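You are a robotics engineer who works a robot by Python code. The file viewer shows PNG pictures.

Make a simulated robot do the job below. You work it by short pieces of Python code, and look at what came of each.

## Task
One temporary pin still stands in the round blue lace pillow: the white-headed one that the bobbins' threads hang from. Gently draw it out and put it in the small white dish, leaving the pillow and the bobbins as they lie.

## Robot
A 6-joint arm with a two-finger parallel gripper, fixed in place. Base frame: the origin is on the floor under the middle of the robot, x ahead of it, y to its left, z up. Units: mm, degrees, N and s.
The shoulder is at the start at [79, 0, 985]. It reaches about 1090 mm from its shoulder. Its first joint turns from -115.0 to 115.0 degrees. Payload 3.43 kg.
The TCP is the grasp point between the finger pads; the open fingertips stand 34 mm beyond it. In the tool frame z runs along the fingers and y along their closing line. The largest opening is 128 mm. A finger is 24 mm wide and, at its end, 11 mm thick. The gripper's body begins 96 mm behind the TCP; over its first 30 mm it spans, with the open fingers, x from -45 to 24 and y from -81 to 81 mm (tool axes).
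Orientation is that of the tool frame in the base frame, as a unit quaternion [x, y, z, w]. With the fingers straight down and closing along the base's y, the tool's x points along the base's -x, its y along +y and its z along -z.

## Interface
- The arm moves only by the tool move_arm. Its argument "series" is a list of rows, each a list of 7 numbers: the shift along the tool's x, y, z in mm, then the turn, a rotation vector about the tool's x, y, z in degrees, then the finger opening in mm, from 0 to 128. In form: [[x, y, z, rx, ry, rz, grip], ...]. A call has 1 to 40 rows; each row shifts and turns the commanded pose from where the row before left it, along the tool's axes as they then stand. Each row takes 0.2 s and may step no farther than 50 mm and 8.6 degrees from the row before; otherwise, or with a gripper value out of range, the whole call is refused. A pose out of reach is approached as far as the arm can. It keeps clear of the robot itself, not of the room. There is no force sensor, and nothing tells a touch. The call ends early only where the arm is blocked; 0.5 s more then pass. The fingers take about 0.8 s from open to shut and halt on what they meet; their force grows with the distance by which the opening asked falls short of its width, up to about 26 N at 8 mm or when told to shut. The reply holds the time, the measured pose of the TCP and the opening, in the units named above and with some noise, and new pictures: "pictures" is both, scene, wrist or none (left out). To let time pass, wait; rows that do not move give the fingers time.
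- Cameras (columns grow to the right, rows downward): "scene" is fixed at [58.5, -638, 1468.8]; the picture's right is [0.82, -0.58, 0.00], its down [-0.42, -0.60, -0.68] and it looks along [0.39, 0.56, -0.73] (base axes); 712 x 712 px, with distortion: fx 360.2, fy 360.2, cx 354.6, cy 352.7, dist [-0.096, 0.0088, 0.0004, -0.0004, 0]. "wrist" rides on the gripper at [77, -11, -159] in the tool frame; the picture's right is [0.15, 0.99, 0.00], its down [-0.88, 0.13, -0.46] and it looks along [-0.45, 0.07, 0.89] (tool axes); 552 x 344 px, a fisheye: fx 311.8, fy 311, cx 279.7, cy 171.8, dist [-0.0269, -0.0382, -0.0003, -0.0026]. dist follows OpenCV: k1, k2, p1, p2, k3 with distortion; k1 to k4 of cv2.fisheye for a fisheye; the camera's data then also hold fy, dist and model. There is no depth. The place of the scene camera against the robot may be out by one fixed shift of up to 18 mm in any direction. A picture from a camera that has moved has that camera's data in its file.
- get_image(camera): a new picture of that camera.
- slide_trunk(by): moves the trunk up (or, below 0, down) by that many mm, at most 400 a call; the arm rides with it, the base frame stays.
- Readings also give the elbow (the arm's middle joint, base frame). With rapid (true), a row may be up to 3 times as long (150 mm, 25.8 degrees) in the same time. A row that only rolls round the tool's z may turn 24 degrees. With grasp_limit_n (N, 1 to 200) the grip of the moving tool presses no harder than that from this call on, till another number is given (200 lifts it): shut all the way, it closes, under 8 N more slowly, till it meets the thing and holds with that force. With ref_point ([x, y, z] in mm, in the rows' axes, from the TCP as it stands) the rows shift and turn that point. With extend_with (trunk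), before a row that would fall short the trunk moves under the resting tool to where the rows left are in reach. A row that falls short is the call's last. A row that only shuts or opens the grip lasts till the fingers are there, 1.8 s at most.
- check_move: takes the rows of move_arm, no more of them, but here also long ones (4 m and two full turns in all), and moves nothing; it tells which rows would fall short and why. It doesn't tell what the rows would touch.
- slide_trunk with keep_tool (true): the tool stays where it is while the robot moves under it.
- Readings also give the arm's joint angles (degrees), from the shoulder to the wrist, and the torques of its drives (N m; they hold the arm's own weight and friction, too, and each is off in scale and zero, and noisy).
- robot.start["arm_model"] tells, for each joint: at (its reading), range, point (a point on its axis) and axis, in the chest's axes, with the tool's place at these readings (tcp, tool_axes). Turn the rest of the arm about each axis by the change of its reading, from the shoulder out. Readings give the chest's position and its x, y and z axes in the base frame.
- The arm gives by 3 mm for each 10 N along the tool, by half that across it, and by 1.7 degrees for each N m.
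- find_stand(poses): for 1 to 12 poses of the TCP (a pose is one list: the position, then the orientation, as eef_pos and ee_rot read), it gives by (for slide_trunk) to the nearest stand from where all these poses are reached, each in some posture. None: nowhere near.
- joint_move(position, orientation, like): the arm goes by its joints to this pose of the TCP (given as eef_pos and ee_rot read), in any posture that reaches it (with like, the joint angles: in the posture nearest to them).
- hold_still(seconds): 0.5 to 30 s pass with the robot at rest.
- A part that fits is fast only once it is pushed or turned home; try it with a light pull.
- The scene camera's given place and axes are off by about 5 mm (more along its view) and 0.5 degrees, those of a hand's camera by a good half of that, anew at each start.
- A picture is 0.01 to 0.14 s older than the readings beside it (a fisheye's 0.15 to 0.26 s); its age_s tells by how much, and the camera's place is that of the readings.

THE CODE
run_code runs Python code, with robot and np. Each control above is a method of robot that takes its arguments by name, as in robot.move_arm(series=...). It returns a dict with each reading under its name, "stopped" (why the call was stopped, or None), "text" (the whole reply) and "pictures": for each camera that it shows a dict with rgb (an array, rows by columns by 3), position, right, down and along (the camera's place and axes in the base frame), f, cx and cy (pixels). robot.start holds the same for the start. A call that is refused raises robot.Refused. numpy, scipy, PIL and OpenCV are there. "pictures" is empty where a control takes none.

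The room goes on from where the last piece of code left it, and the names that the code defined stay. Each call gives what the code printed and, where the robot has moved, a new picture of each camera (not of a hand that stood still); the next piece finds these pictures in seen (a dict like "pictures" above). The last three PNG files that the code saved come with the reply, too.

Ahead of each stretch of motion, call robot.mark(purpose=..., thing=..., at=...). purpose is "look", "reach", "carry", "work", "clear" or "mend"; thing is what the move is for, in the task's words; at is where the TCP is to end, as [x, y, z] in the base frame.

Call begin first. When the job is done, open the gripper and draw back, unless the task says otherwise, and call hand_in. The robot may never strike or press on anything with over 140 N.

Request:
begin()

```text
The code runs in /workdir/runs/start0.
time_s: 0.0
eef_pos: [394.9, 337.0, 1002.9]
ee_rot: [0.0, 1.0, 0.001, 0.0]
opening: 127.9
joint angles: [-46.7, 3.5, 0.0, 112.5, 0.0, 64.0, 46.7]
joint torques: [0.13, -15.36, -0.02, -10.35, -0.05, -0.07, -0.03]
elbow: [128.4, 48.4, 1399.7]
trunk travel left (down, up): [-500.0, 290.0]
chest position: [79.3, 2.3, 984.8]
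chest axes: [[1.0, 0.0, 0.0], [0.0, 1.0, -0.0001], [0.0, 0.0001, 1.0]]
at 0 s; pictures: scene, wrist
```

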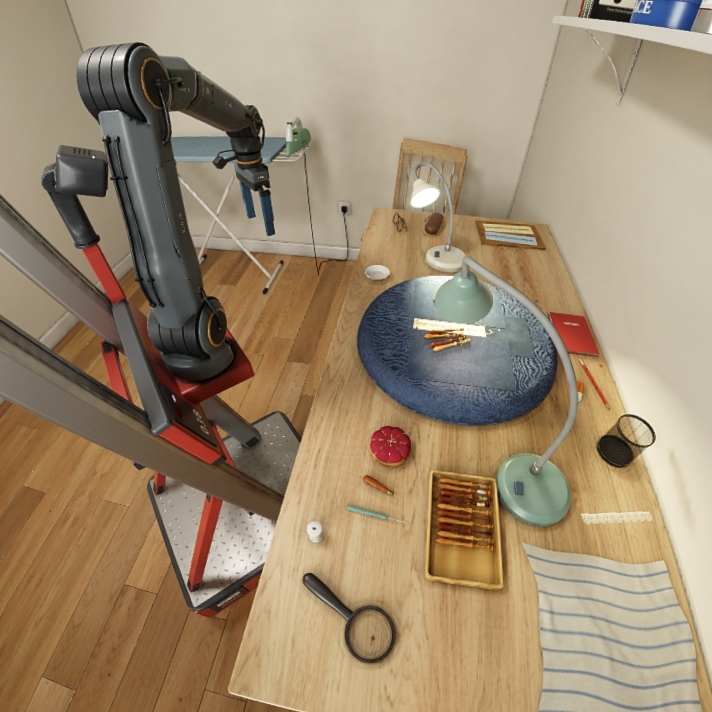

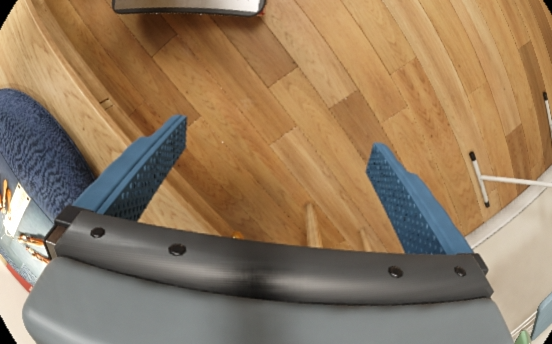

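```python
import cv2, json
from PIL import Image
st=robot.start
print({k:v for k,v in st.items() if k not in('pictures',)})
for c in st['pictures']:
    print(c,{k:v for k,v in st['pictures'][c].items() if k!='rgb'})
im=st['pictures']['scene']['rgb']
def crop(im,x0,y0,x1,y1,s,name):
    c=cv2.resize(im[y0:y1,x0:x1],None,fx=s,fy=s,interpolation=cv2.INTER_CUBIC)
    Image.fromarray(c).save(name)
crop(im,340,220,600,450,4,'a.png')
crop(im,405,300,515,370,10,'b.png')
```

```text
{'stopped': None, 'text': 'time_s: 0.0\neef_pos: [394.9, 337.0, 1002.9]\nee_rot: [0.0, 1.0, 0.001, 0.0]\nopening: 127.9\njoint angles: [-46.7, 3.5, 0.0, 112.5, 0.0, 64.0, 46.7]\njoint torques: [0.13, -15.36, -0.02, -10.35, -0.05, -0.07, -0.03]\nelbow: [128.4, 48.4, 1399.7]\ntrunk travel left (down, up): [-500.0, 290.0]\nchest position: [79.3, 2.3, 984.8]\nchest axes: [[1.0, 0.0, 0.0], [0.0, 1.0, -0.0001], [0.0, 0.0001, 1.0]]', 'time_s': 0.0, 'eef_pos': [394.9, 337.0, 1002.9], 'ee_rot': [0.0, 1.0, 0.001, 0.0], 'opening': 127.9, 'joint angles': [-46.7, 3.5, 0.0, 112.5, 0.0, 64.0, 46.7], 'joint torques': [0.13, -15.36, -0.02, -10.35, -0.05, -0.07, -0.03], 'elbow': [128.4, 48.4, 1399.7], 'trunk travel left (down, up)': [-500.0, 290.0], 'chest position': [79.3, 2.3, 984.8], 'chest axes': [[1.0, 0.0, 0.0], [0.0, 1.0, -0.0001], [0.0, 0.0001, 1.0]], 'arm_model': {'at': [-46.73, 3.53, 0.0, 112.51, 0.0, 63.96, 46.74], 'range': [[-112.0, 112.0], [-18.0, 155.0], [0.0, 0.0], [2.0, 147.0], [-164.0, 164.0], [-115.0, 115.0], [-172.0, 172.0]], 'point': [[0.0, -0.1, -99.9], [0.0, -0.1, 0.1], [5.3, 5.6, 125.8], [45.8, 48.6, 416.7], [140.9, 149.6, 394.6], [316.8, 336.5, 269.3], [316.8, 336.5, 199.3]], 'axis': [[0.0, 0.0001, -1.0], [-0.7282, 0.6854, 0.0], [0.0, 0.0, 0.0], [-0.7282, 0.6854, 0.0], [0.6158, 0.6543, -0.439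], [-0.7282, 0.6854, 0.0], [0.0, 0.0, -1.0]], 'slides': [False, False, False, False, False, False, False], 'tcp': [316.8, 336.5, 18.3], 'tool_axes': [[-1.0, 0.0, 0.0], [0.0, 1.0, 0.0], [0.0, 0.0, -1.0]]}}
scene {'position': array([  58.5, -638. , 1468.8]), 'right': array([ 0.8176, -0.5757,  0.    ]), 'down': array([-0.4209, -0.5977, -0.6824]), 'along': array([ 0.3929,  0.5579, -0.731 ]), 'f': 360.2, 'cx': 354.6, 'cy': 352.7, 'fy': 360.2, 'dist': array([-0.096 ,  0.0088,  0.0004, -0.0004,  0.    ]), 'model': 'radial', 'age_s': 0.102}
wrist {'position': array([ 318.5,  326.4, 1163.3]), 'right': array([-0.1486,  0.9889, -0.    ]), 'down': array([0.88  , 0.1323, 0.4564]), 'along': array([ 0.4513,  0.0678, -0.8898]), 'f': 311.8, 'cx': 279.7, 'cy': 171.8, 'fy': 311.0, 'dist': array([-0.0269, -0.0382, -0.0003, -0.0026]), 'model': 'fisheye', 'age_s': 0.182}
at 0 s; pictures: a.png, b.png
```

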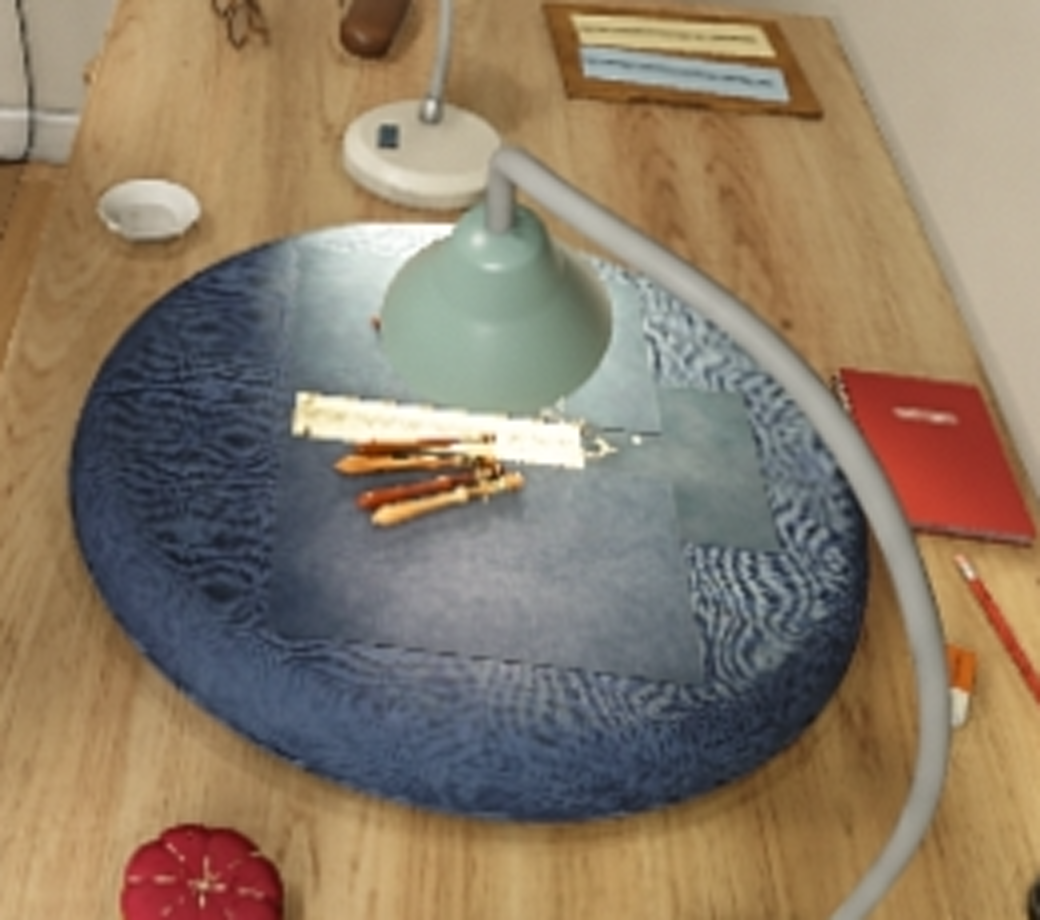

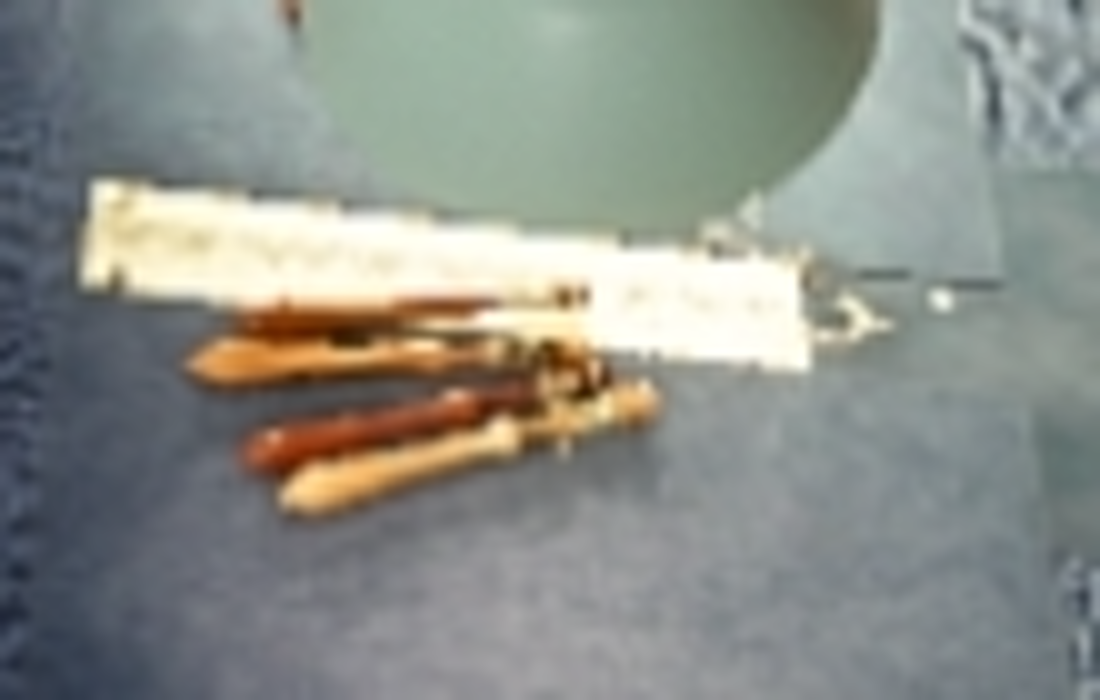

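```python
from scipy.spatial.transform import Rotation as Rot
def Kof(c): return np.array([[c['f'],0,c['cx']],[0,c['fy'],c['cy']],[0,0,1.]])
def Rof(c): return np.array([c['right'],c['down'],c['along']],float)
def ray(c,u,v):
    p=np.array([[[u,v]]],float)
    if c['model']=='fisheye': n=cv2.fisheye.undistortPoints(p,Kof(c),np.array(c['dist'],float))[0,0]
    else: n=cv2.undistortPointsIter(p,Kof(c),np.array(c['dist'],float),None,None,(3,100,1e-9))[0,0]
    d=Rof(c).T@np.array([n[0],n[1],1]); return d/np.linalg.norm(d)
def proj(c,P):
    P=np.atleast_2d(np.array(P,float)); q=(P-c['position'])@Rof(c).T
    if c['model']=='fisheye':
        r=np.hypot(q[:,0],q[:,1]); th=np.arctan2(r,q[:,2]); k=c['dist']
        td=th*(1+k[0]*th**2+k[1]*th**4+k[2]*th**6+k[3]*th**8)
        return np.c_[c['cx']+c['f']*td*q[:,0]/r, c['cy']+c['fy']*td*q[:,1]/r]
    return cv2.projectPoints(q,np.zeros(3),np.zeros(3),Kof(c),np.array(c['dist'],float))[0][:,0]
def atz(c,u,v,z):
    d=ray(c,u,v); return c['position']+d*(z-c['position'][2])/d[2]
def tri(obs):
    A=np.zeros((3,3));b=np.zeros(3)
    for c,u,v in obs:
        d=ray(c,u,v);M=np.eye(3)-np.outer(d,d);A+=M;b+=M@c['position']
    P=np.linalg.solve(A,b)
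    return P,[np.round(proj(c,P)[0]-[u,v],2) for c,u,v in obs]
np.set_printoptions(precision=1,suppress=True)
def avg(cam,n=8):
    L=[robot.get_image(camera=cam)['pictures'][cam] for i in range(n)]
    c=dict(L[-1]); c['rgb']=np.mean([l['rgb'] for l in L],0).round().astype(np.uint8)
    for k in('position','right','down','along'): c[k]=np.mean([l[k] for l in L],0)
    return c
S0=avg('scene',6);W0=avg('wrist',4)
crop(W0['rgb'],0,0,552,344,2.5,'a.png')
crop(W0['rgb'],0,70,140,310,5,'b.png')
crop(S0['rgb'],340,130,680,540,3,'c.png')
for z in(720,750,780):
    print(z,'dish',atz(S0,377,272,z),'lampbase',atz(S0,534,490,z),'white',atz(S0,446,260,z),'edge',atz(S0,229,691,z),atz(S0,374,208,z),'pin',atz(S0,498.5,329.3,z+90))
```

```text
720 dish [757.5 213.6 720. ] lampbase [ 544.4 -621.4  720. ] white [1023.9  128.   720. ] edge [-131.3 -557.9  720. ] [1068.   637.8  720. ] pin [ 781.6 -288.8  810. ]
750 dish [729.5 179.5 750. ] lampbase [ 525.  -622.1  750. ] white [985.2  97.4 750. ] edge [-123.7 -561.1  750. ] [1027.5  586.6  750. ] pin [ 748.7 -304.7  840. ]
780 dish [701.5 145.4 780. ] lampbase [ 505.5 -622.7  780. ] white [946.5  66.7 780. ] edge [-116.1 -564.3  780. ] [987.1 535.5 780. ] pin [ 715.8 -320.6  870. ]
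at 0 s; pictures: a.png, b.png, c.png
```

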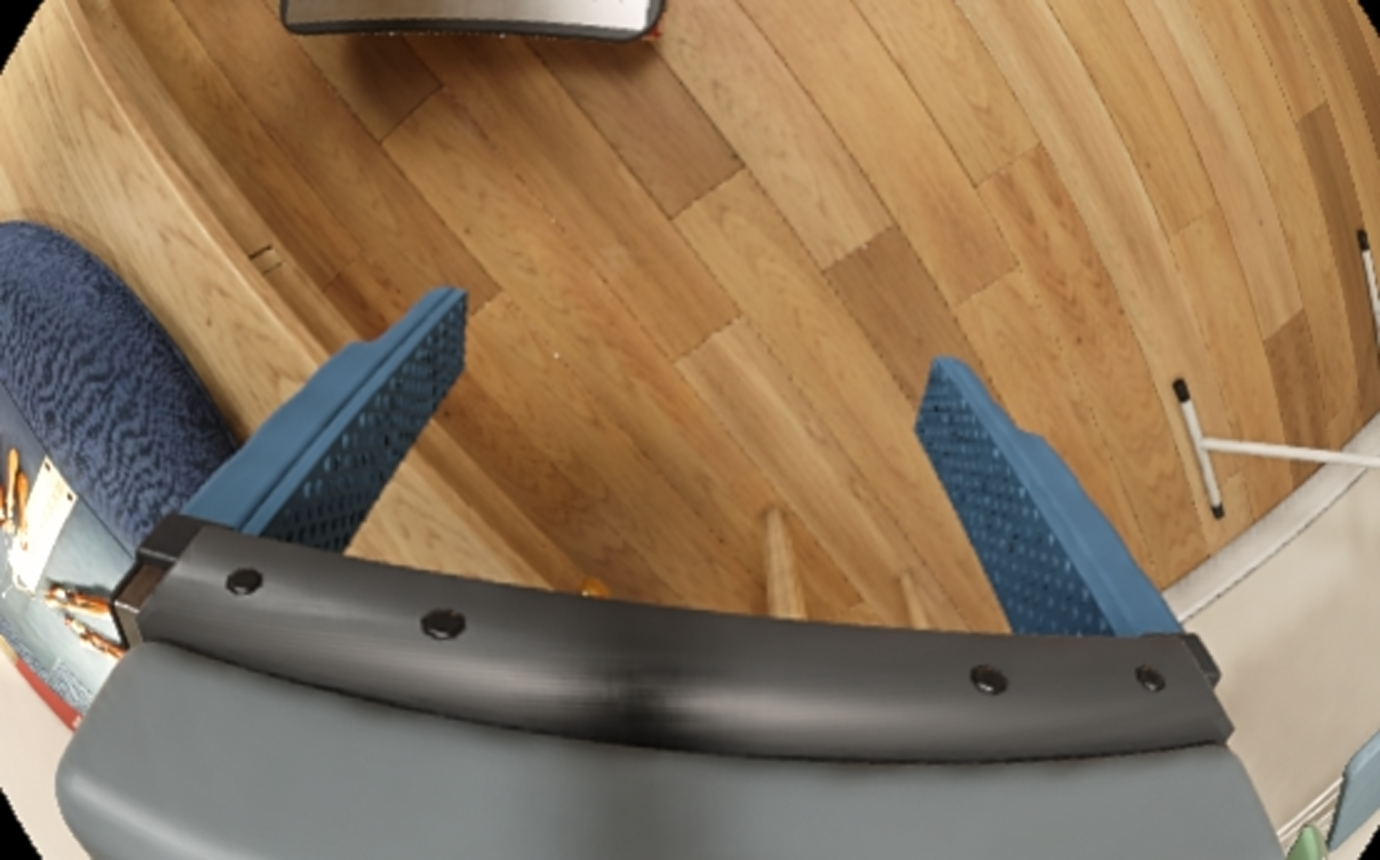

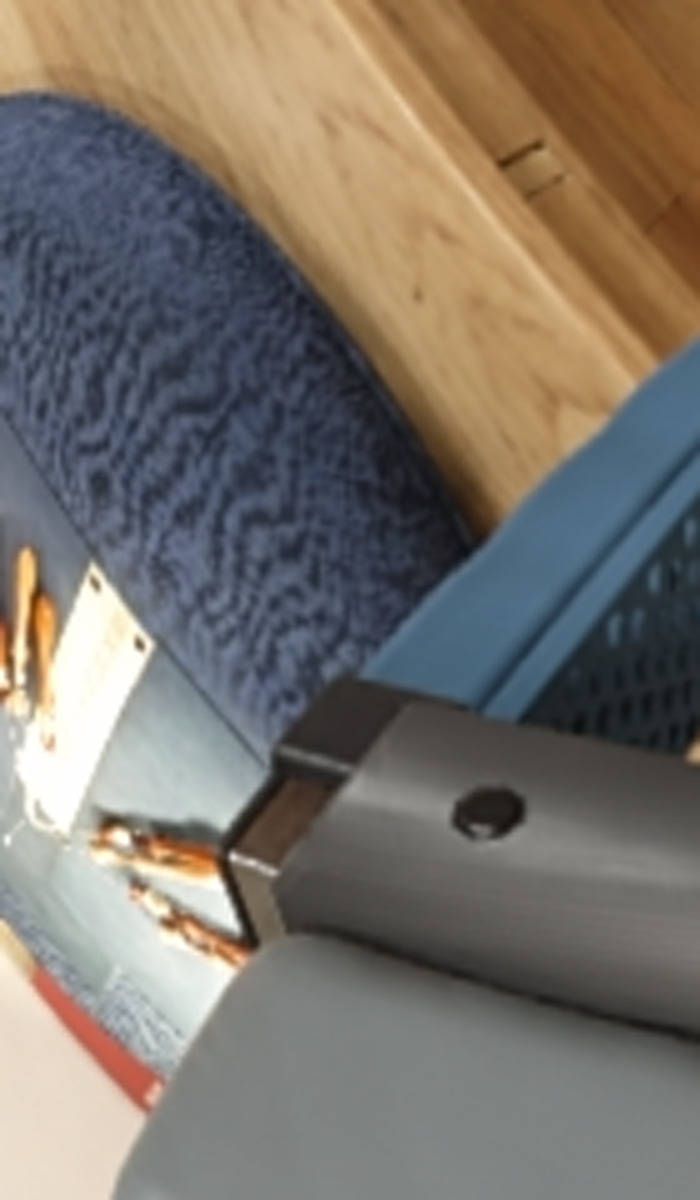

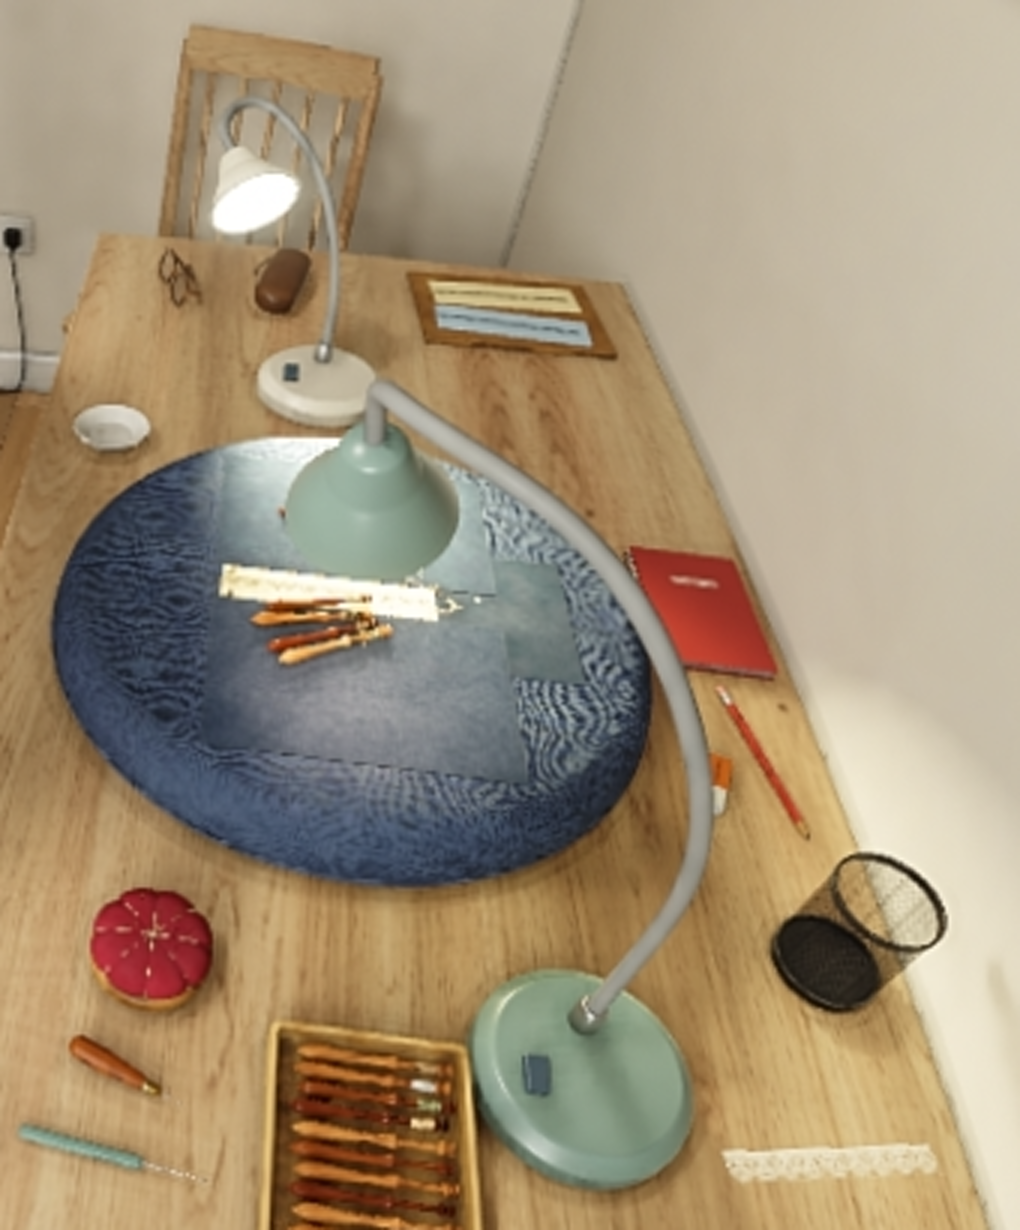

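```python
def px(x,y,x0,y0,s): return (x0+(x+.5)/s-.5,y0+(y+.5)/s-.5)
for n,a,b in [('c1',(95,563),(82,288)),('c2',(153,645),(93,178)),('c4',(66,836),(802,262)),('pin',(7,838),(940,298)),('bob',(26,547),(280,500))]:
    print(n,tri([(W0,*px(*a,0,70,5)),(S0,*px(*b,405,300,10))]))
# table edge from wrist and scene
def plane(c,p,q):
    n=np.cross(ray(c,*p),ray(c,*q));n/=np.linalg.norm(n);return n,n@c['position']
n1,d1=plane(W0,px(335,5,0,70,5),px(630,375,0,70,5));n2,d2=plane(S0,(229,691),(374,208))
for x in(300,600): print(np.linalg.solve(np.array([n1,n2,[1,0,0]]),[d1,d2,x]))
for z in (950,1000,1050,1100,1150):
    a=atz(S0,435.3,300,z);b=atz(S0,492.7,301,z)
    print(z,'shade',(a+b)/2,np.linalg.norm(a-b),'top',atz(S0,466,259,z+110))
```

```text
c1 (array([ 601.5, -142.8,  797.6]), [array([ 0. , -0.1]), array([ 0., -0.])])
c2 (array([ 632.2, -112.1,  799.5]), [array([-0. ,  0.1]), array([-0.1,  0.1])])
c4 (array([ 771.8, -251.5,  799.4]), [array([-0. ,  0.2]), array([-0.1,  0.1])])
pin (array([ 771.7, -293.9,  819.4]), [array([ 0. , -0.1]), array([ 0.1, -0.1])])
bob (array([ 610.6, -220.3,  780.6]), [array([ 0.4, -2.5]), array([ 1.4, -1.5])])
[ 300.  -129.7  725.3]
[600.  169.6 724.5]
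950 shade [ 639.3 -252.8  950. ] 134.76817015405928 top [ 623.9 -240.7 1060. ]
1000 shade [ 583.4 -289.9 1000. ] 121.77971890559564 top [ 554.8 -289.3 1110. ]
1050 shade [ 527.4 -327.1 1050. ] 108.79126765713194 top [ 485.6 -337.9 1160. ]
1100 shade [ 471.4 -364.2 1100. ] 95.80281640866818 top [ 416.5 -386.5 1210. ]
1150 shade [ 415.4 -401.3 1150. ] 82.81436516020455 top [ 347.3 -435.1 1260. ]
at 0 s; pictures: none, as the robot has not moved
```

```python
print('white stem',atz(S0,447.7,249,750),'green stem',atz(S0,535,471,750))
for z in (900,950,1000,1050,1100,1150):
    a=atz(S0,410.5,203,z);b=atz(S0,439.5,191,z)
    print(z,'wshade',(a+b)/2,round(np.linalg.norm(a-b)),'wtop',atz(S0,423,163,z+100))
print('wall',atz(S0,548,224,725),atz(S0,655,490,725))
print('dish',atz(S0,377,270.5,745),atz(S0,364.5,272,745),atz(S0,390,271.5,745))
print('pillow',[atz(S0,*p,765) for p in[(357.5,338),(557,358),(475,424)]],atz(S0,440,276,795))
print('green base',[atz(S0,*p,740) for p in[(497,480),(571,496),(526,453),(545,522)]])
print('shelf',[atz(S0,554,17,z) for z in(1300,1400,1450)], ray(S0,554,17), ray(S0,619,103))
crop(S0['rgb'],400,140,520,330,6,'a.png')
```

```text
white stem [1046.5  148.5  750. ] green stem [ 561.7 -596.8  750. ]
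900 wshade [1045.9  299.8  900. ] 171 wtop [1078.   365.5 1000. ]
950 wshade [959.1 217.4 950. ] 156 wtop [ 969.3  258.5 1050. ]
1000 wshade [ 872.3  134.9 1000. ] 141 wtop [ 860.5  151.5 1100. ]
1050 wshade [ 785.5   52.5 1050. ] 126 wtop [ 751.8   44.4 1150. ]
1100 wshade [ 698.7  -29.9 1100. ] 111 wtop [ 643.1  -62.6 1200. ]
1150 wshade [ 611.9 -112.4 1150. ] 96 wtop [ 534.3 -169.6 1250. ]
wall [1634.    77.5  725. ] [ 765.3 -798.2  725. ]
dish [739.8 192.5 745. ] [698.3 210.3 745. ] [773.6 161.6 745. ]
pillow [array([475.6, -59.8, 765. ]), array([ 876.2, -434.2,  765. ]), array([ 533.5, -441.4,  765. ])] [842.1  -5.2 795. ]
green base [array([ 484.7, -558.7,  740. ]), array([ 585. , -679.7,  740. ]), array([ 588. , -556.4,  740. ]), array([ 495. , -677.9,  740. ])]
shelf [array([1098950.7,  669361. ,    1300. ]), array([447948.2, 272442.2,   1400. ]), array([122447. ,  73982.7,   1450. ])] [ 0.9  0.5 -0. ] [ 0.9  0.4 -0.1]
at 0 s; pictures: a.png
```

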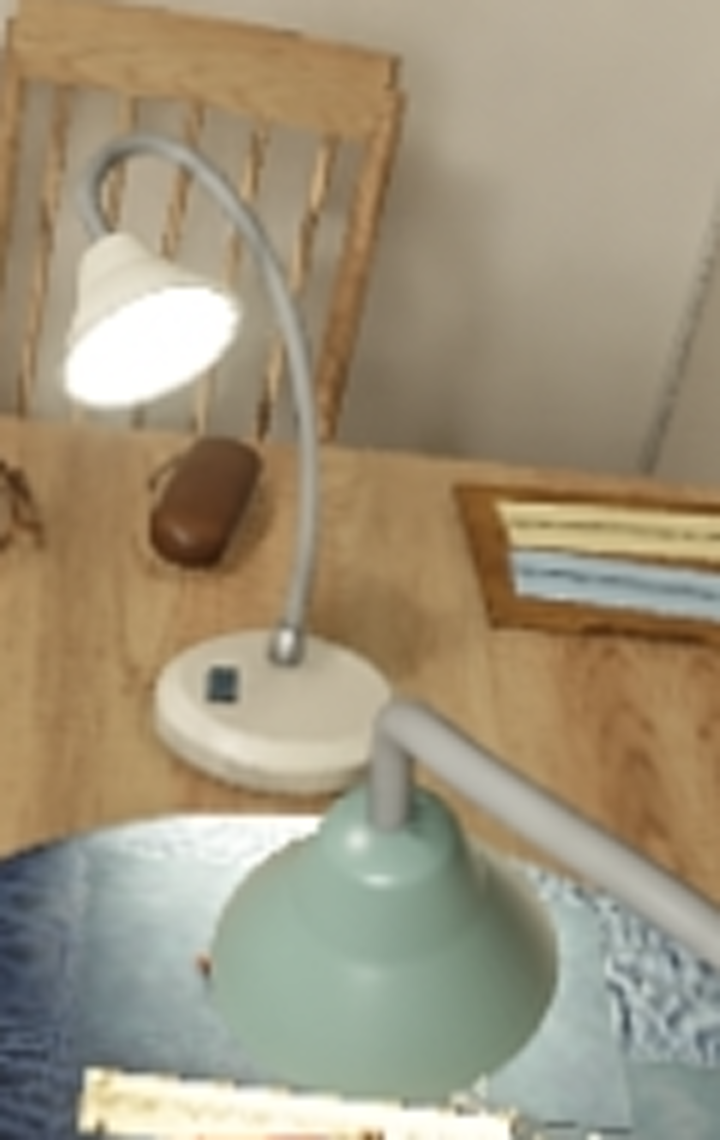

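```python
from scipy.ndimage import map_coordinates
I=S0['rgb'].astype(float)
def width(p,dirn,L=9):
    d=np.array(dirn,float);d/=np.linalg.norm(d);n=np.array([-d[1],d[0]])
    t=np.arange(-L,L+.01,.25)
    prof=np.mean([[map_coordinates(I[...,k],[p[1]+n[1]*t+d[1]*s,p[0]+n[0]*t+d[0]*s],order=1) for k in range(3)] for s in(-2,-1,0,1,2)],0)
    ch=(prof[0]-prof[2])/(prof.sum(0)); bg=np.interp(t,[-L,L],[ch[:5].mean(),ch[-5:].mean()])
    m=np.clip((bg-ch)/(bg-ch).max(),0,1); ii=np.where(m>.5)[0]
    a=np.array(p)+n*t[ii[0]];b=np.array(p)+n*t[ii[-1]]
    return round(np.degrees(np.arccos(ray(S0,*a)@ray(S0,*b))),3),t[ii[0]],t[ii[-1]]
for p,d in[((545,457),(1,-1.2)),((556,444),(1,-1.1)),((573,405),(0,1)),((571,382),(.3,1)),((478,267),(1,.62)),((490,274),(1,.62))]: print('g',p,width(p,d))
for p,d in[((449.5,238),(-.1,1)),((451,225),(0,1)),((449,200),(.2,1)),((440,176),(.7,1))]: print('w',p,width(p,d,6))
print(np.linalg.norm(atz(S0,545,457,790)-S0['position']),np.linalg.norm(atz(S0,449.5,238,790)-S0['position']))
for z in(1000,1050,1100,1150,1200): print(z,np.linalg.norm(atz(S0,478,267,z)-S0['position']),np.linalg.norm(atz(S0,440,176,z)-S0['position']))
```

```text
g (545, 457) (np.float64(0.835), np.float64(-3.5), np.float64(3.0))
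g (556, 444) (np.float64(0.834), np.float64(-3.5), np.float64(3.0))
g (573, 405) (np.float64(0.922), np.float64(-3.5), np.float64(3.75))
g (571, 382) (np.float64(1.039), np.float64(-4.25), np.float64(3.75))
g (478, 267) (np.float64(1.003), np.float64(-3.0), np.float64(4.0))
g (490, 274) (np.float64(1.143), np.float64(-2.25), np.float64(5.75))
w (449.5, 238) (np.float64(0.515), np.float64(-1.5), np.float64(2.0))
w (451, 225) (np.float64(0.508), np.float64(-1.75), np.float64(1.75))
w (449, 200) (np.float64(0.634), np.float64(-3.0), np.float64(1.5))
w (440, 176) (np.float64(0.338), np.float64(-1.0), np.float64(1.5))
855.4644563890097 1444.3563009309498
1000 900.3321979479998 1393.8818687108221
1050 804.3070061873343 1245.2169936350094
1100 708.2818144266687 1096.5521185591963
1150 612.2566226660032 947.8872434833833
1200 516.2314309053377 799.2223684075702
at 0 s; pictures: none, as the robot has not moved
```

```python
def Ryaw(yaw): return Rot.from_euler('z',yaw,degrees=True)*Rot.from_quat([0,1,0,0])
cur={'p':np.array(st['eef_pos']),'R':Rot.from_quat(st['ee_rot']),'g':128.}
def rows_from(poses,start=None):
    s=start or cur; p,R=s['p'],s['R']; out=[]
    for q,Q,g in poses:
        out.append([*map(float,R.inv().apply(q-p)),*map(float,(R.inv()*Q).as_rotvec(degrees=True)),float(g)]); p,R=q,Q
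    return out
def path(pts,R1,g1,n,start=None):
    # Bezier through control points, eased
    s=start or cur; P=[s['p']]+[np.array(p,float) for p in pts]
    def bez(t):
        Q=list(P)
        while len(Q)>1: Q=[a+(b-a)*t for a,b in zip(Q[:-1],Q[1:])]
        return Q[0]
    T=np.linspace(0,1,200);B=np.array([bez(t) for t in T]);L=np.r_[0,np.cumsum(np.linalg.norm(np.diff(B,axis=0),axis=1))]
    rv=(s['R'].inv()*R1).as_rotvec();out=[]
    for i in range(1,n+1):
        u=i/n; e=.5*u+.5*(3*u*u-2*u**3)
        t=np.interp(e*L[-1],L,T) if L[-1]>1e-6 else e
        out.append((bez(t),s['R']*Rot.from_rotvec(rv*e),g1))
    return out
def go(poses,**k):
    r=robot.move_arm(series=rows_from(poses),**k)
    cur.update(p=poses[-1][0],R=poses[-1][1],g=poses[-1][2])
    print(r['text']); print('stopped',r['stopped'],'err',np.array(r['eef_pos'])-cur['p'])
    return r
ps=path([(500,200,1190),(590,-40,1200)],Ryaw(-45),30,14)
print(robot.check_move(series=rows_from(ps))['text'])
robot.mark(purpose='reach',thing='white-headed pin',at=[590,-40,1200])
r=go(ps)
W1=avg('wrist',5);S1=avg('scene',3)
crop(W1['rgb'],0,0,552,344,2.5,'a.png')
```

```text
every row is in reach
time_s: 3.5
eef_pos: [589.6, -40.7, 1201.0]
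ee_rot: [0.381, 0.925, 0.001, 0.001]
opening: 29.9
joint angles: [4.6, 7.4, 0.0, 80.6, 0.0, 91.9, 40.2]
joint torques: [0.13, -17.84, 0.2, -10.31, -0.16, -0.07, 0.17]
elbow: [173.2, -8.0, 1395.3]
joints allow a turn about the tool's z of: [130.0, -210.0]
trunk travel left (down, up): [-500.0, 290.0]
chest position: [79.4, 2.2, 984.8]
chest axes: [[1.0, 0.0, 0.0], [0.0, 1.0, 0.0], [0.0, 0.0, 1.0]]
stopped None err [-0.4 -0.7  1. ]
at 3 s; pictures: scene, wrist, a.png
```

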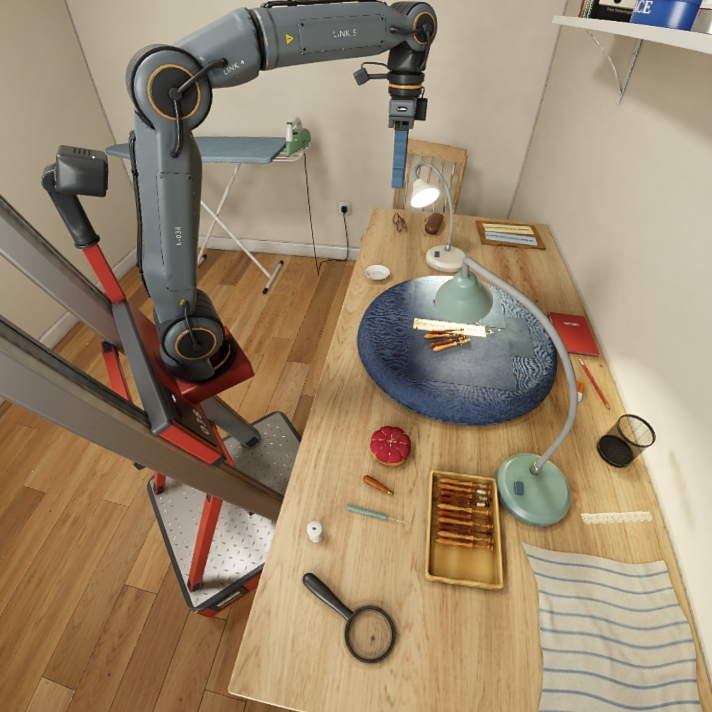

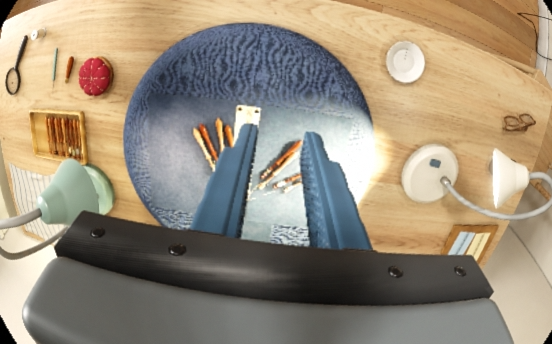

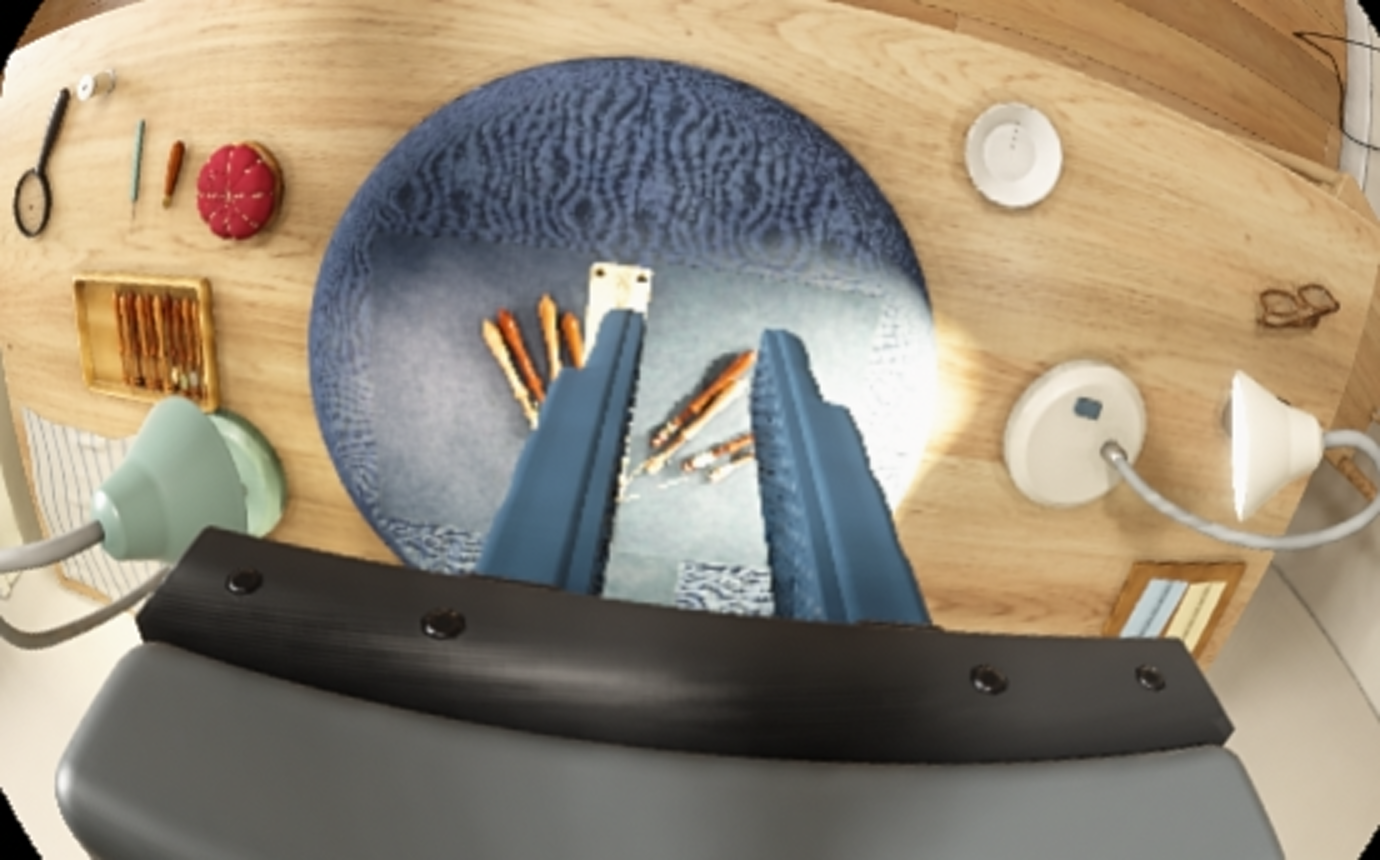

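```python
w=lambda x,y:(W1,*px(x,y,0,0,2.5))
s6=lambda x,y:(S0,*px(x,y,400,140,6))
print('green shade top',tri([w(100,530),s6(390,822)]))
print('green shade rim c',tri([w(205,480),s6(386,965)]))
print('white shade top',tri([w(1322,440),s6(108,236)]))
print('white shade rim c',tri([w(1240,445),s6(151,345)]))
print('white switch',tri([w(1088,408),s6(222,684)]))
print('white stem',tri([w(1115,454),s6(287,635)]))
print('dish rim c',tri([w(1014,155),(S0,376.9,271.2)]))
print('cushion',tri([w(229,193),(S0,391,441)]))
print('spool',tri([w(87,89),(S0,314,527.5)]))
print('lace c1',tri([w(592,263),(S0,*px(82,288,405,300,10))]),tri([w(592,263),(W0,*px(95,563,0,70,5))]))
print('lace c2',tri([w(653,269),(S0,*px(93,178,405,300,10))]),tri([w(653,269),(W0,*px(153,645,0,70,5))]))
print(proj(W1,[772,-294,819]))
crop(W1['rgb'],380,35,432,88,16,'a.png');crop(W1['rgb'],230,130,310,240,9,'b.png');crop(S0['rgb'],358,258,396,286,20,'c.png')
```

```text
green shade top (array([ 493.1, -339.3, 1124.9]), [array([-0.1, -0.8]), array([ 0.6, -0.3])])
green shade rim c (array([ 521.4, -328.1, 1052.3]), [array([0.1, 1.8]), array([-1.2,  0.5])])
white shade top (array([ 942.7,  248.9, 1004.8]), [array([-0. ,  0.1]), array([-0.,  0.])])
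white shade rim c (array([928.6, 190.7, 966.1]), [array([-0. , -0.4]), array([ 0.2, -0.1])])
white switch (array([969. , 131.8, 765.4]), [array([-0. , -0.5]), array([ 0.3, -0.1])])
white stem (array([1024.9,  135.5,  779. ]), [array([-0. , -0.1]), array([ 0.1, -0.1])])
dish rim c (array([727.1, 178.1, 755. ]), [array([0. , 0.2]), array([-0.1,  0. ])])
cushion (array([ 344. , -365.4,  774.8]), [array([0.1, 0.9]), array([-1. ,  0.1])])
spool (array([ 115.9, -428.1,  782.2]), [array([-0., -0.]), array([0.1, 0. ])])
lace c1 (array([ 599.5, -145.3,  800.7]), [array([ 0. , -0.3]), array([ 0.2, -0. ])]) (array([ 601.9, -146.2,  795.7]), [array([0.8, 0.3]), array([-0.4, -0.6])])
lace c2 (array([ 631.5, -112.5,  800.4]), [array([0. , 0.2]), array([-0.1,  0. ])]) (array([ 631.7, -112.3,  799.2]), [array([0.2, 0.1]), array([-0.1, -0.1])])
[[233.5 211.8]]
at 3 s; pictures: a.png, b.png, c.png
```

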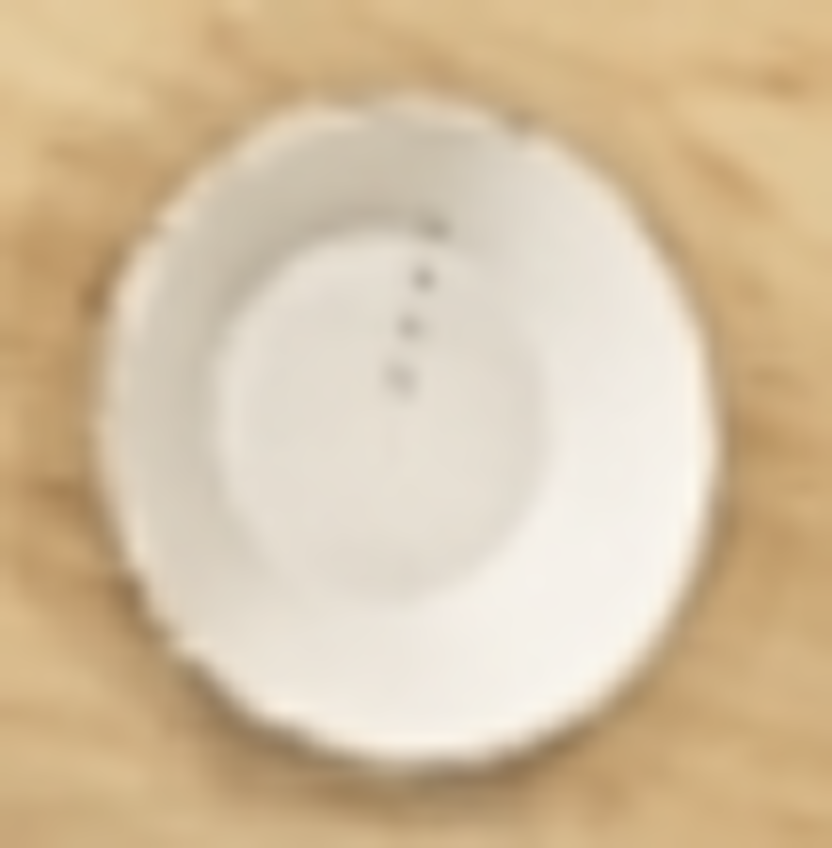

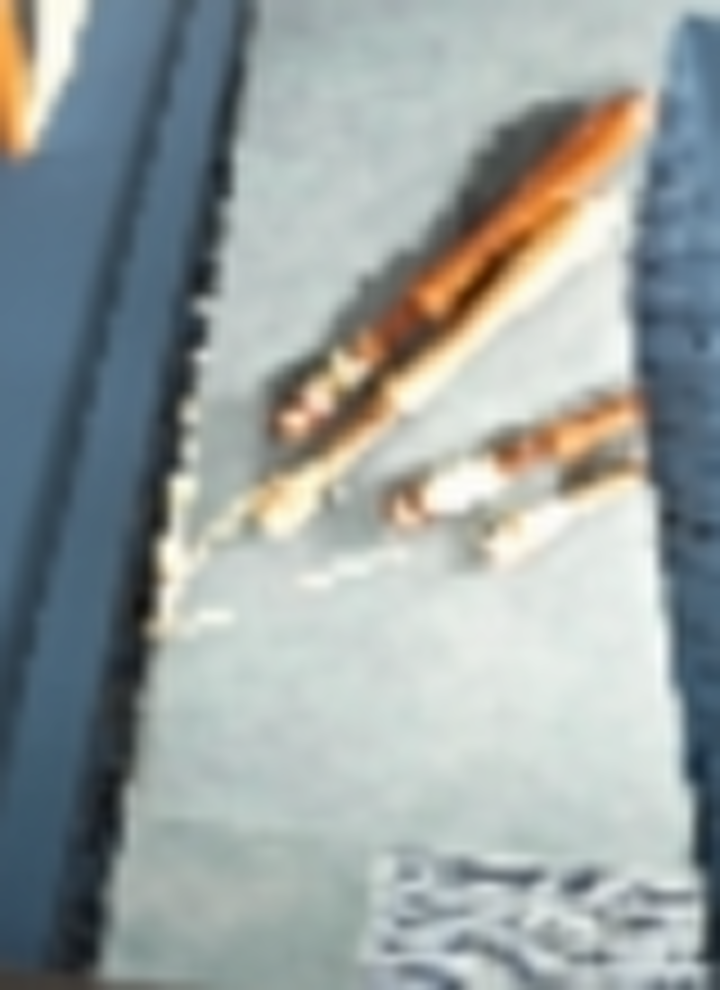

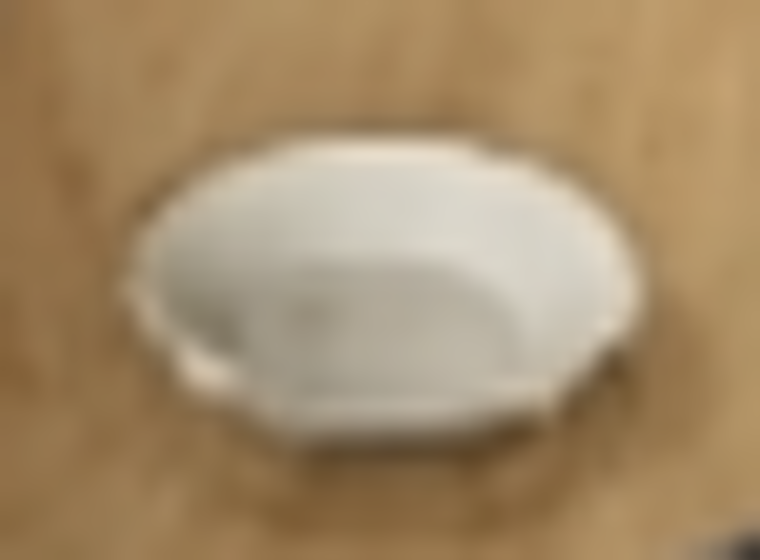

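```python
ps=path([(680,-150,1090),(700,-222,940)],Ryaw(-45),30,10)
robot.mark(purpose='reach',thing='white-headed pin',at=[700,-222,940])
r=go(ps)
W2=avg('wrist',8)
print(proj(W2,[772,-294,819]))
crop(W2['rgb'],0,0,552,344,2.5,'a.png');crop(W2['rgb'],235,150,315,240,12,'b.png')
```

```text
time_s: 5.9
eef_pos: [700.9, -223.2, 942.2]
ee_rot: [0.384, 0.923, 0.0, 0.0]
opening: 29.9
joint angles: [19.8, 32.1, 0.0, 80.8, 0.1, 67.1, 25.4]
joint torques: [0.16, -28.83, 0.46, -10.93, -0.14, -0.11, 0.08]
elbow: [321.8, -89.2, 1317.2]
joints allow a turn about the tool's z of: [140.0, -190.0]
trunk travel left (down, up): [-500.0, 290.0]
chest position: [79.3, 2.2, 984.9]
chest axes: [[1.0, 0.0, 0.0], [0.0, 1.0, 0.0], [0.0, 0.0, 1.0]]
stopped None err [ 0.9 -1.2  2.2]
[[265.9 198.6]]
at 6 s; pictures: scene, wrist, a.png, b.png
```

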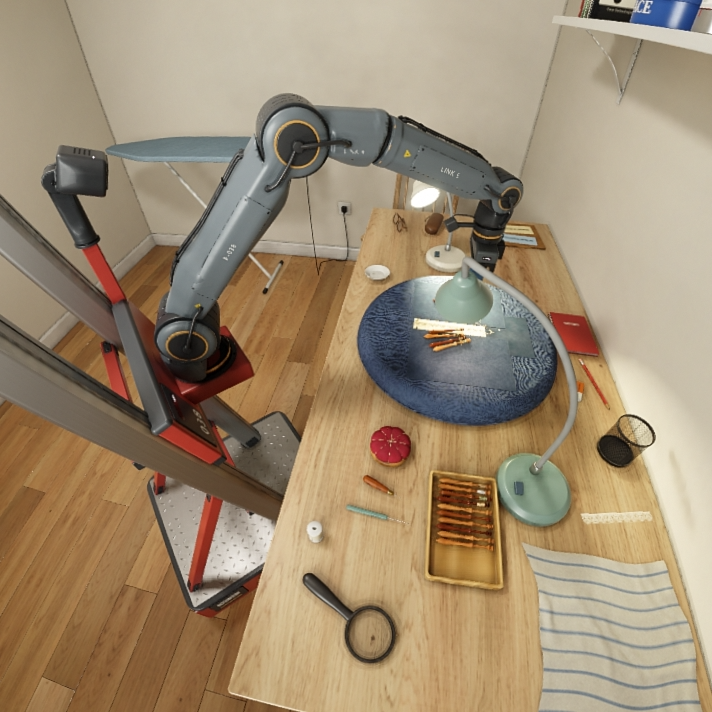

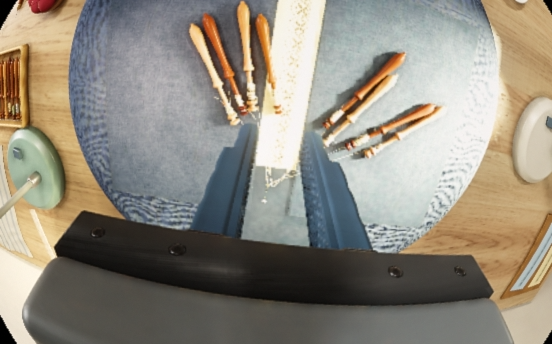

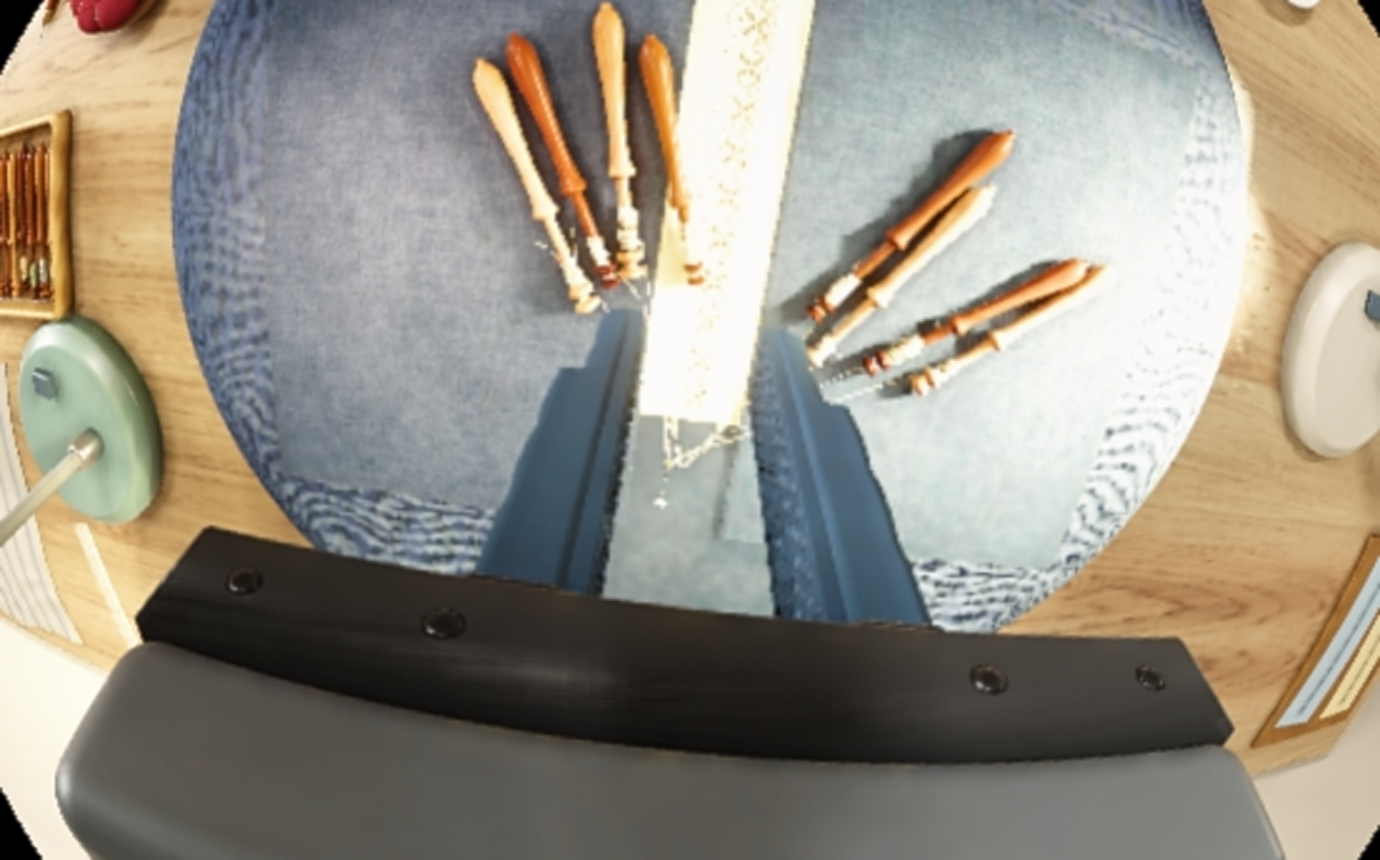

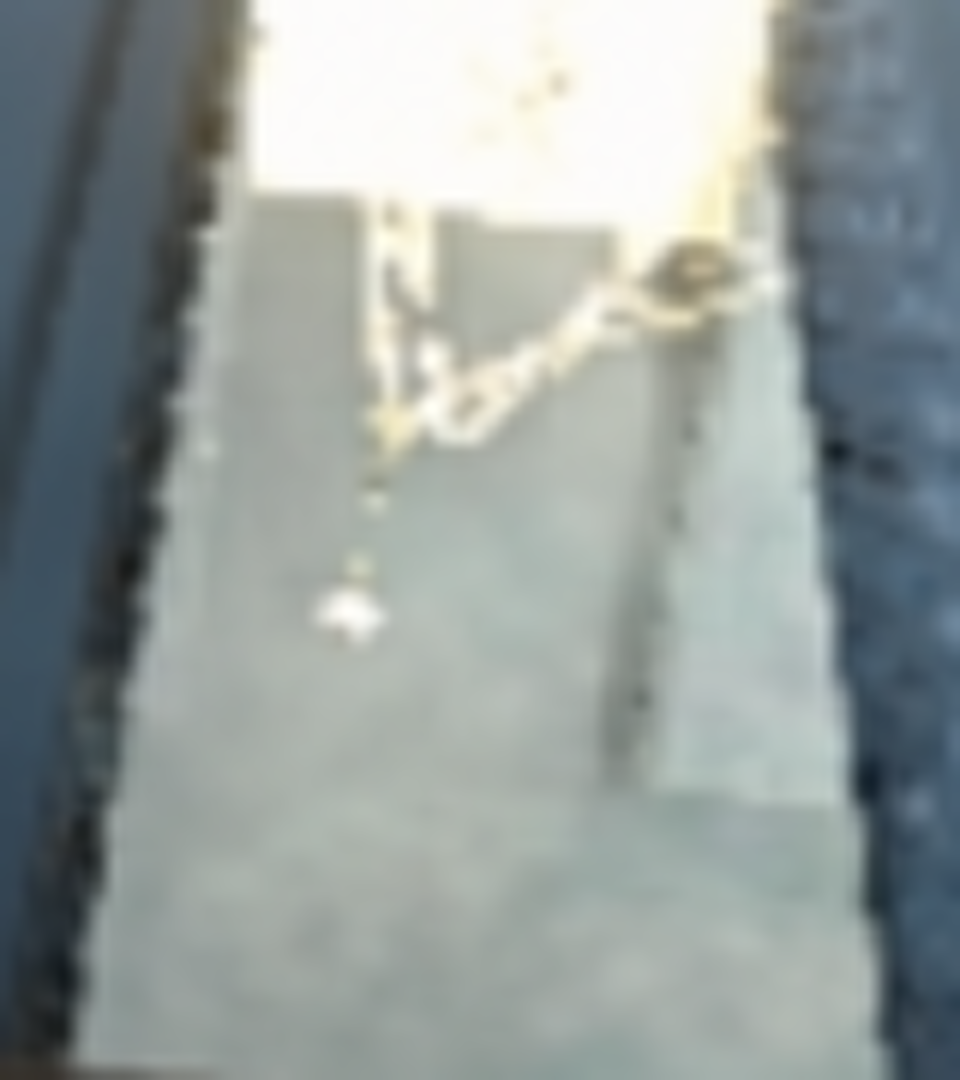

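```python
h2=(W2,*px(351,612,235,150,12)); f2=(W2,*px(393,418,235,150,12))
h0=(W0,*px(7,838,0,70,5)); hs=(S0,*px(940,298,405,300,10)); fs=(S0,*px(885,325,405,300,10))
print('head',tri([h2,h0]),tri([h2,hs]),tri([h2,h0,hs]))
print('foot',tri([f2,fs]),[atz(*f2,z) for z in(799,802,805)])
print('corner',tri([(W2,*px(250,192,235,150,12)),(S0,*px(810,372,405,300,10))]))
print('cloth corner',tri([(W2,*px(640,790,235,150,12)),(S0,*px(1000,288,405,300,10))]))
print('bobbin',tri([(W2,*px(478,62,0,0,2.5)),w(485,321)]),tri([(W2,*px(605,4,0,0,2.5)),w(545,295)]))
crop(W0['rgb'],0,222,30,252,30,'a.png');crop(S0['rgb'],478,315,512,345,28,'b.png')
```

```text
head (array([ 773.9, -297.6,  817.7]), [array([0.6, 0.3]), array([-0.1, -0.3])]) (array([ 770.2, -295.4,  821.7]), [array([-0.1, -1.1]), array([ 0.4, -0.2])]) (array([ 771.7, -295. ,  819.9]), [array([ 1.2, -1.2]), array([-0.3, -0.2]), array([0.5, 0. ])])
foot (array([ 763.5, -286.1,  807.6]), [array([-0. , -0.3]), array([ 0.1, -0.1])]) [array([ 767.5, -289.5,  799. ]), array([ 766.3, -288.4,  802. ]), array([ 765. , -287.3,  805. ])]
corner (array([ 739.2, -283.6,  801.8]), [array([ 0. , -1.2]), array([ 0.5, -0.1])])
cloth corner (array([ 810.4, -292.7,  803. ]), [array([-0.2, -2.4]), array([ 1. , -0.5])])
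bobbin (array([ 583.7, -240.3,  804.7]), [array([0., 0.]), array([0., 0.])]) (array([ 597.3, -189.3,  803.2]), [array([-0.1, -0. ]), array([0.1, 0. ])])
at 6 s; pictures: a.png, b.png
```

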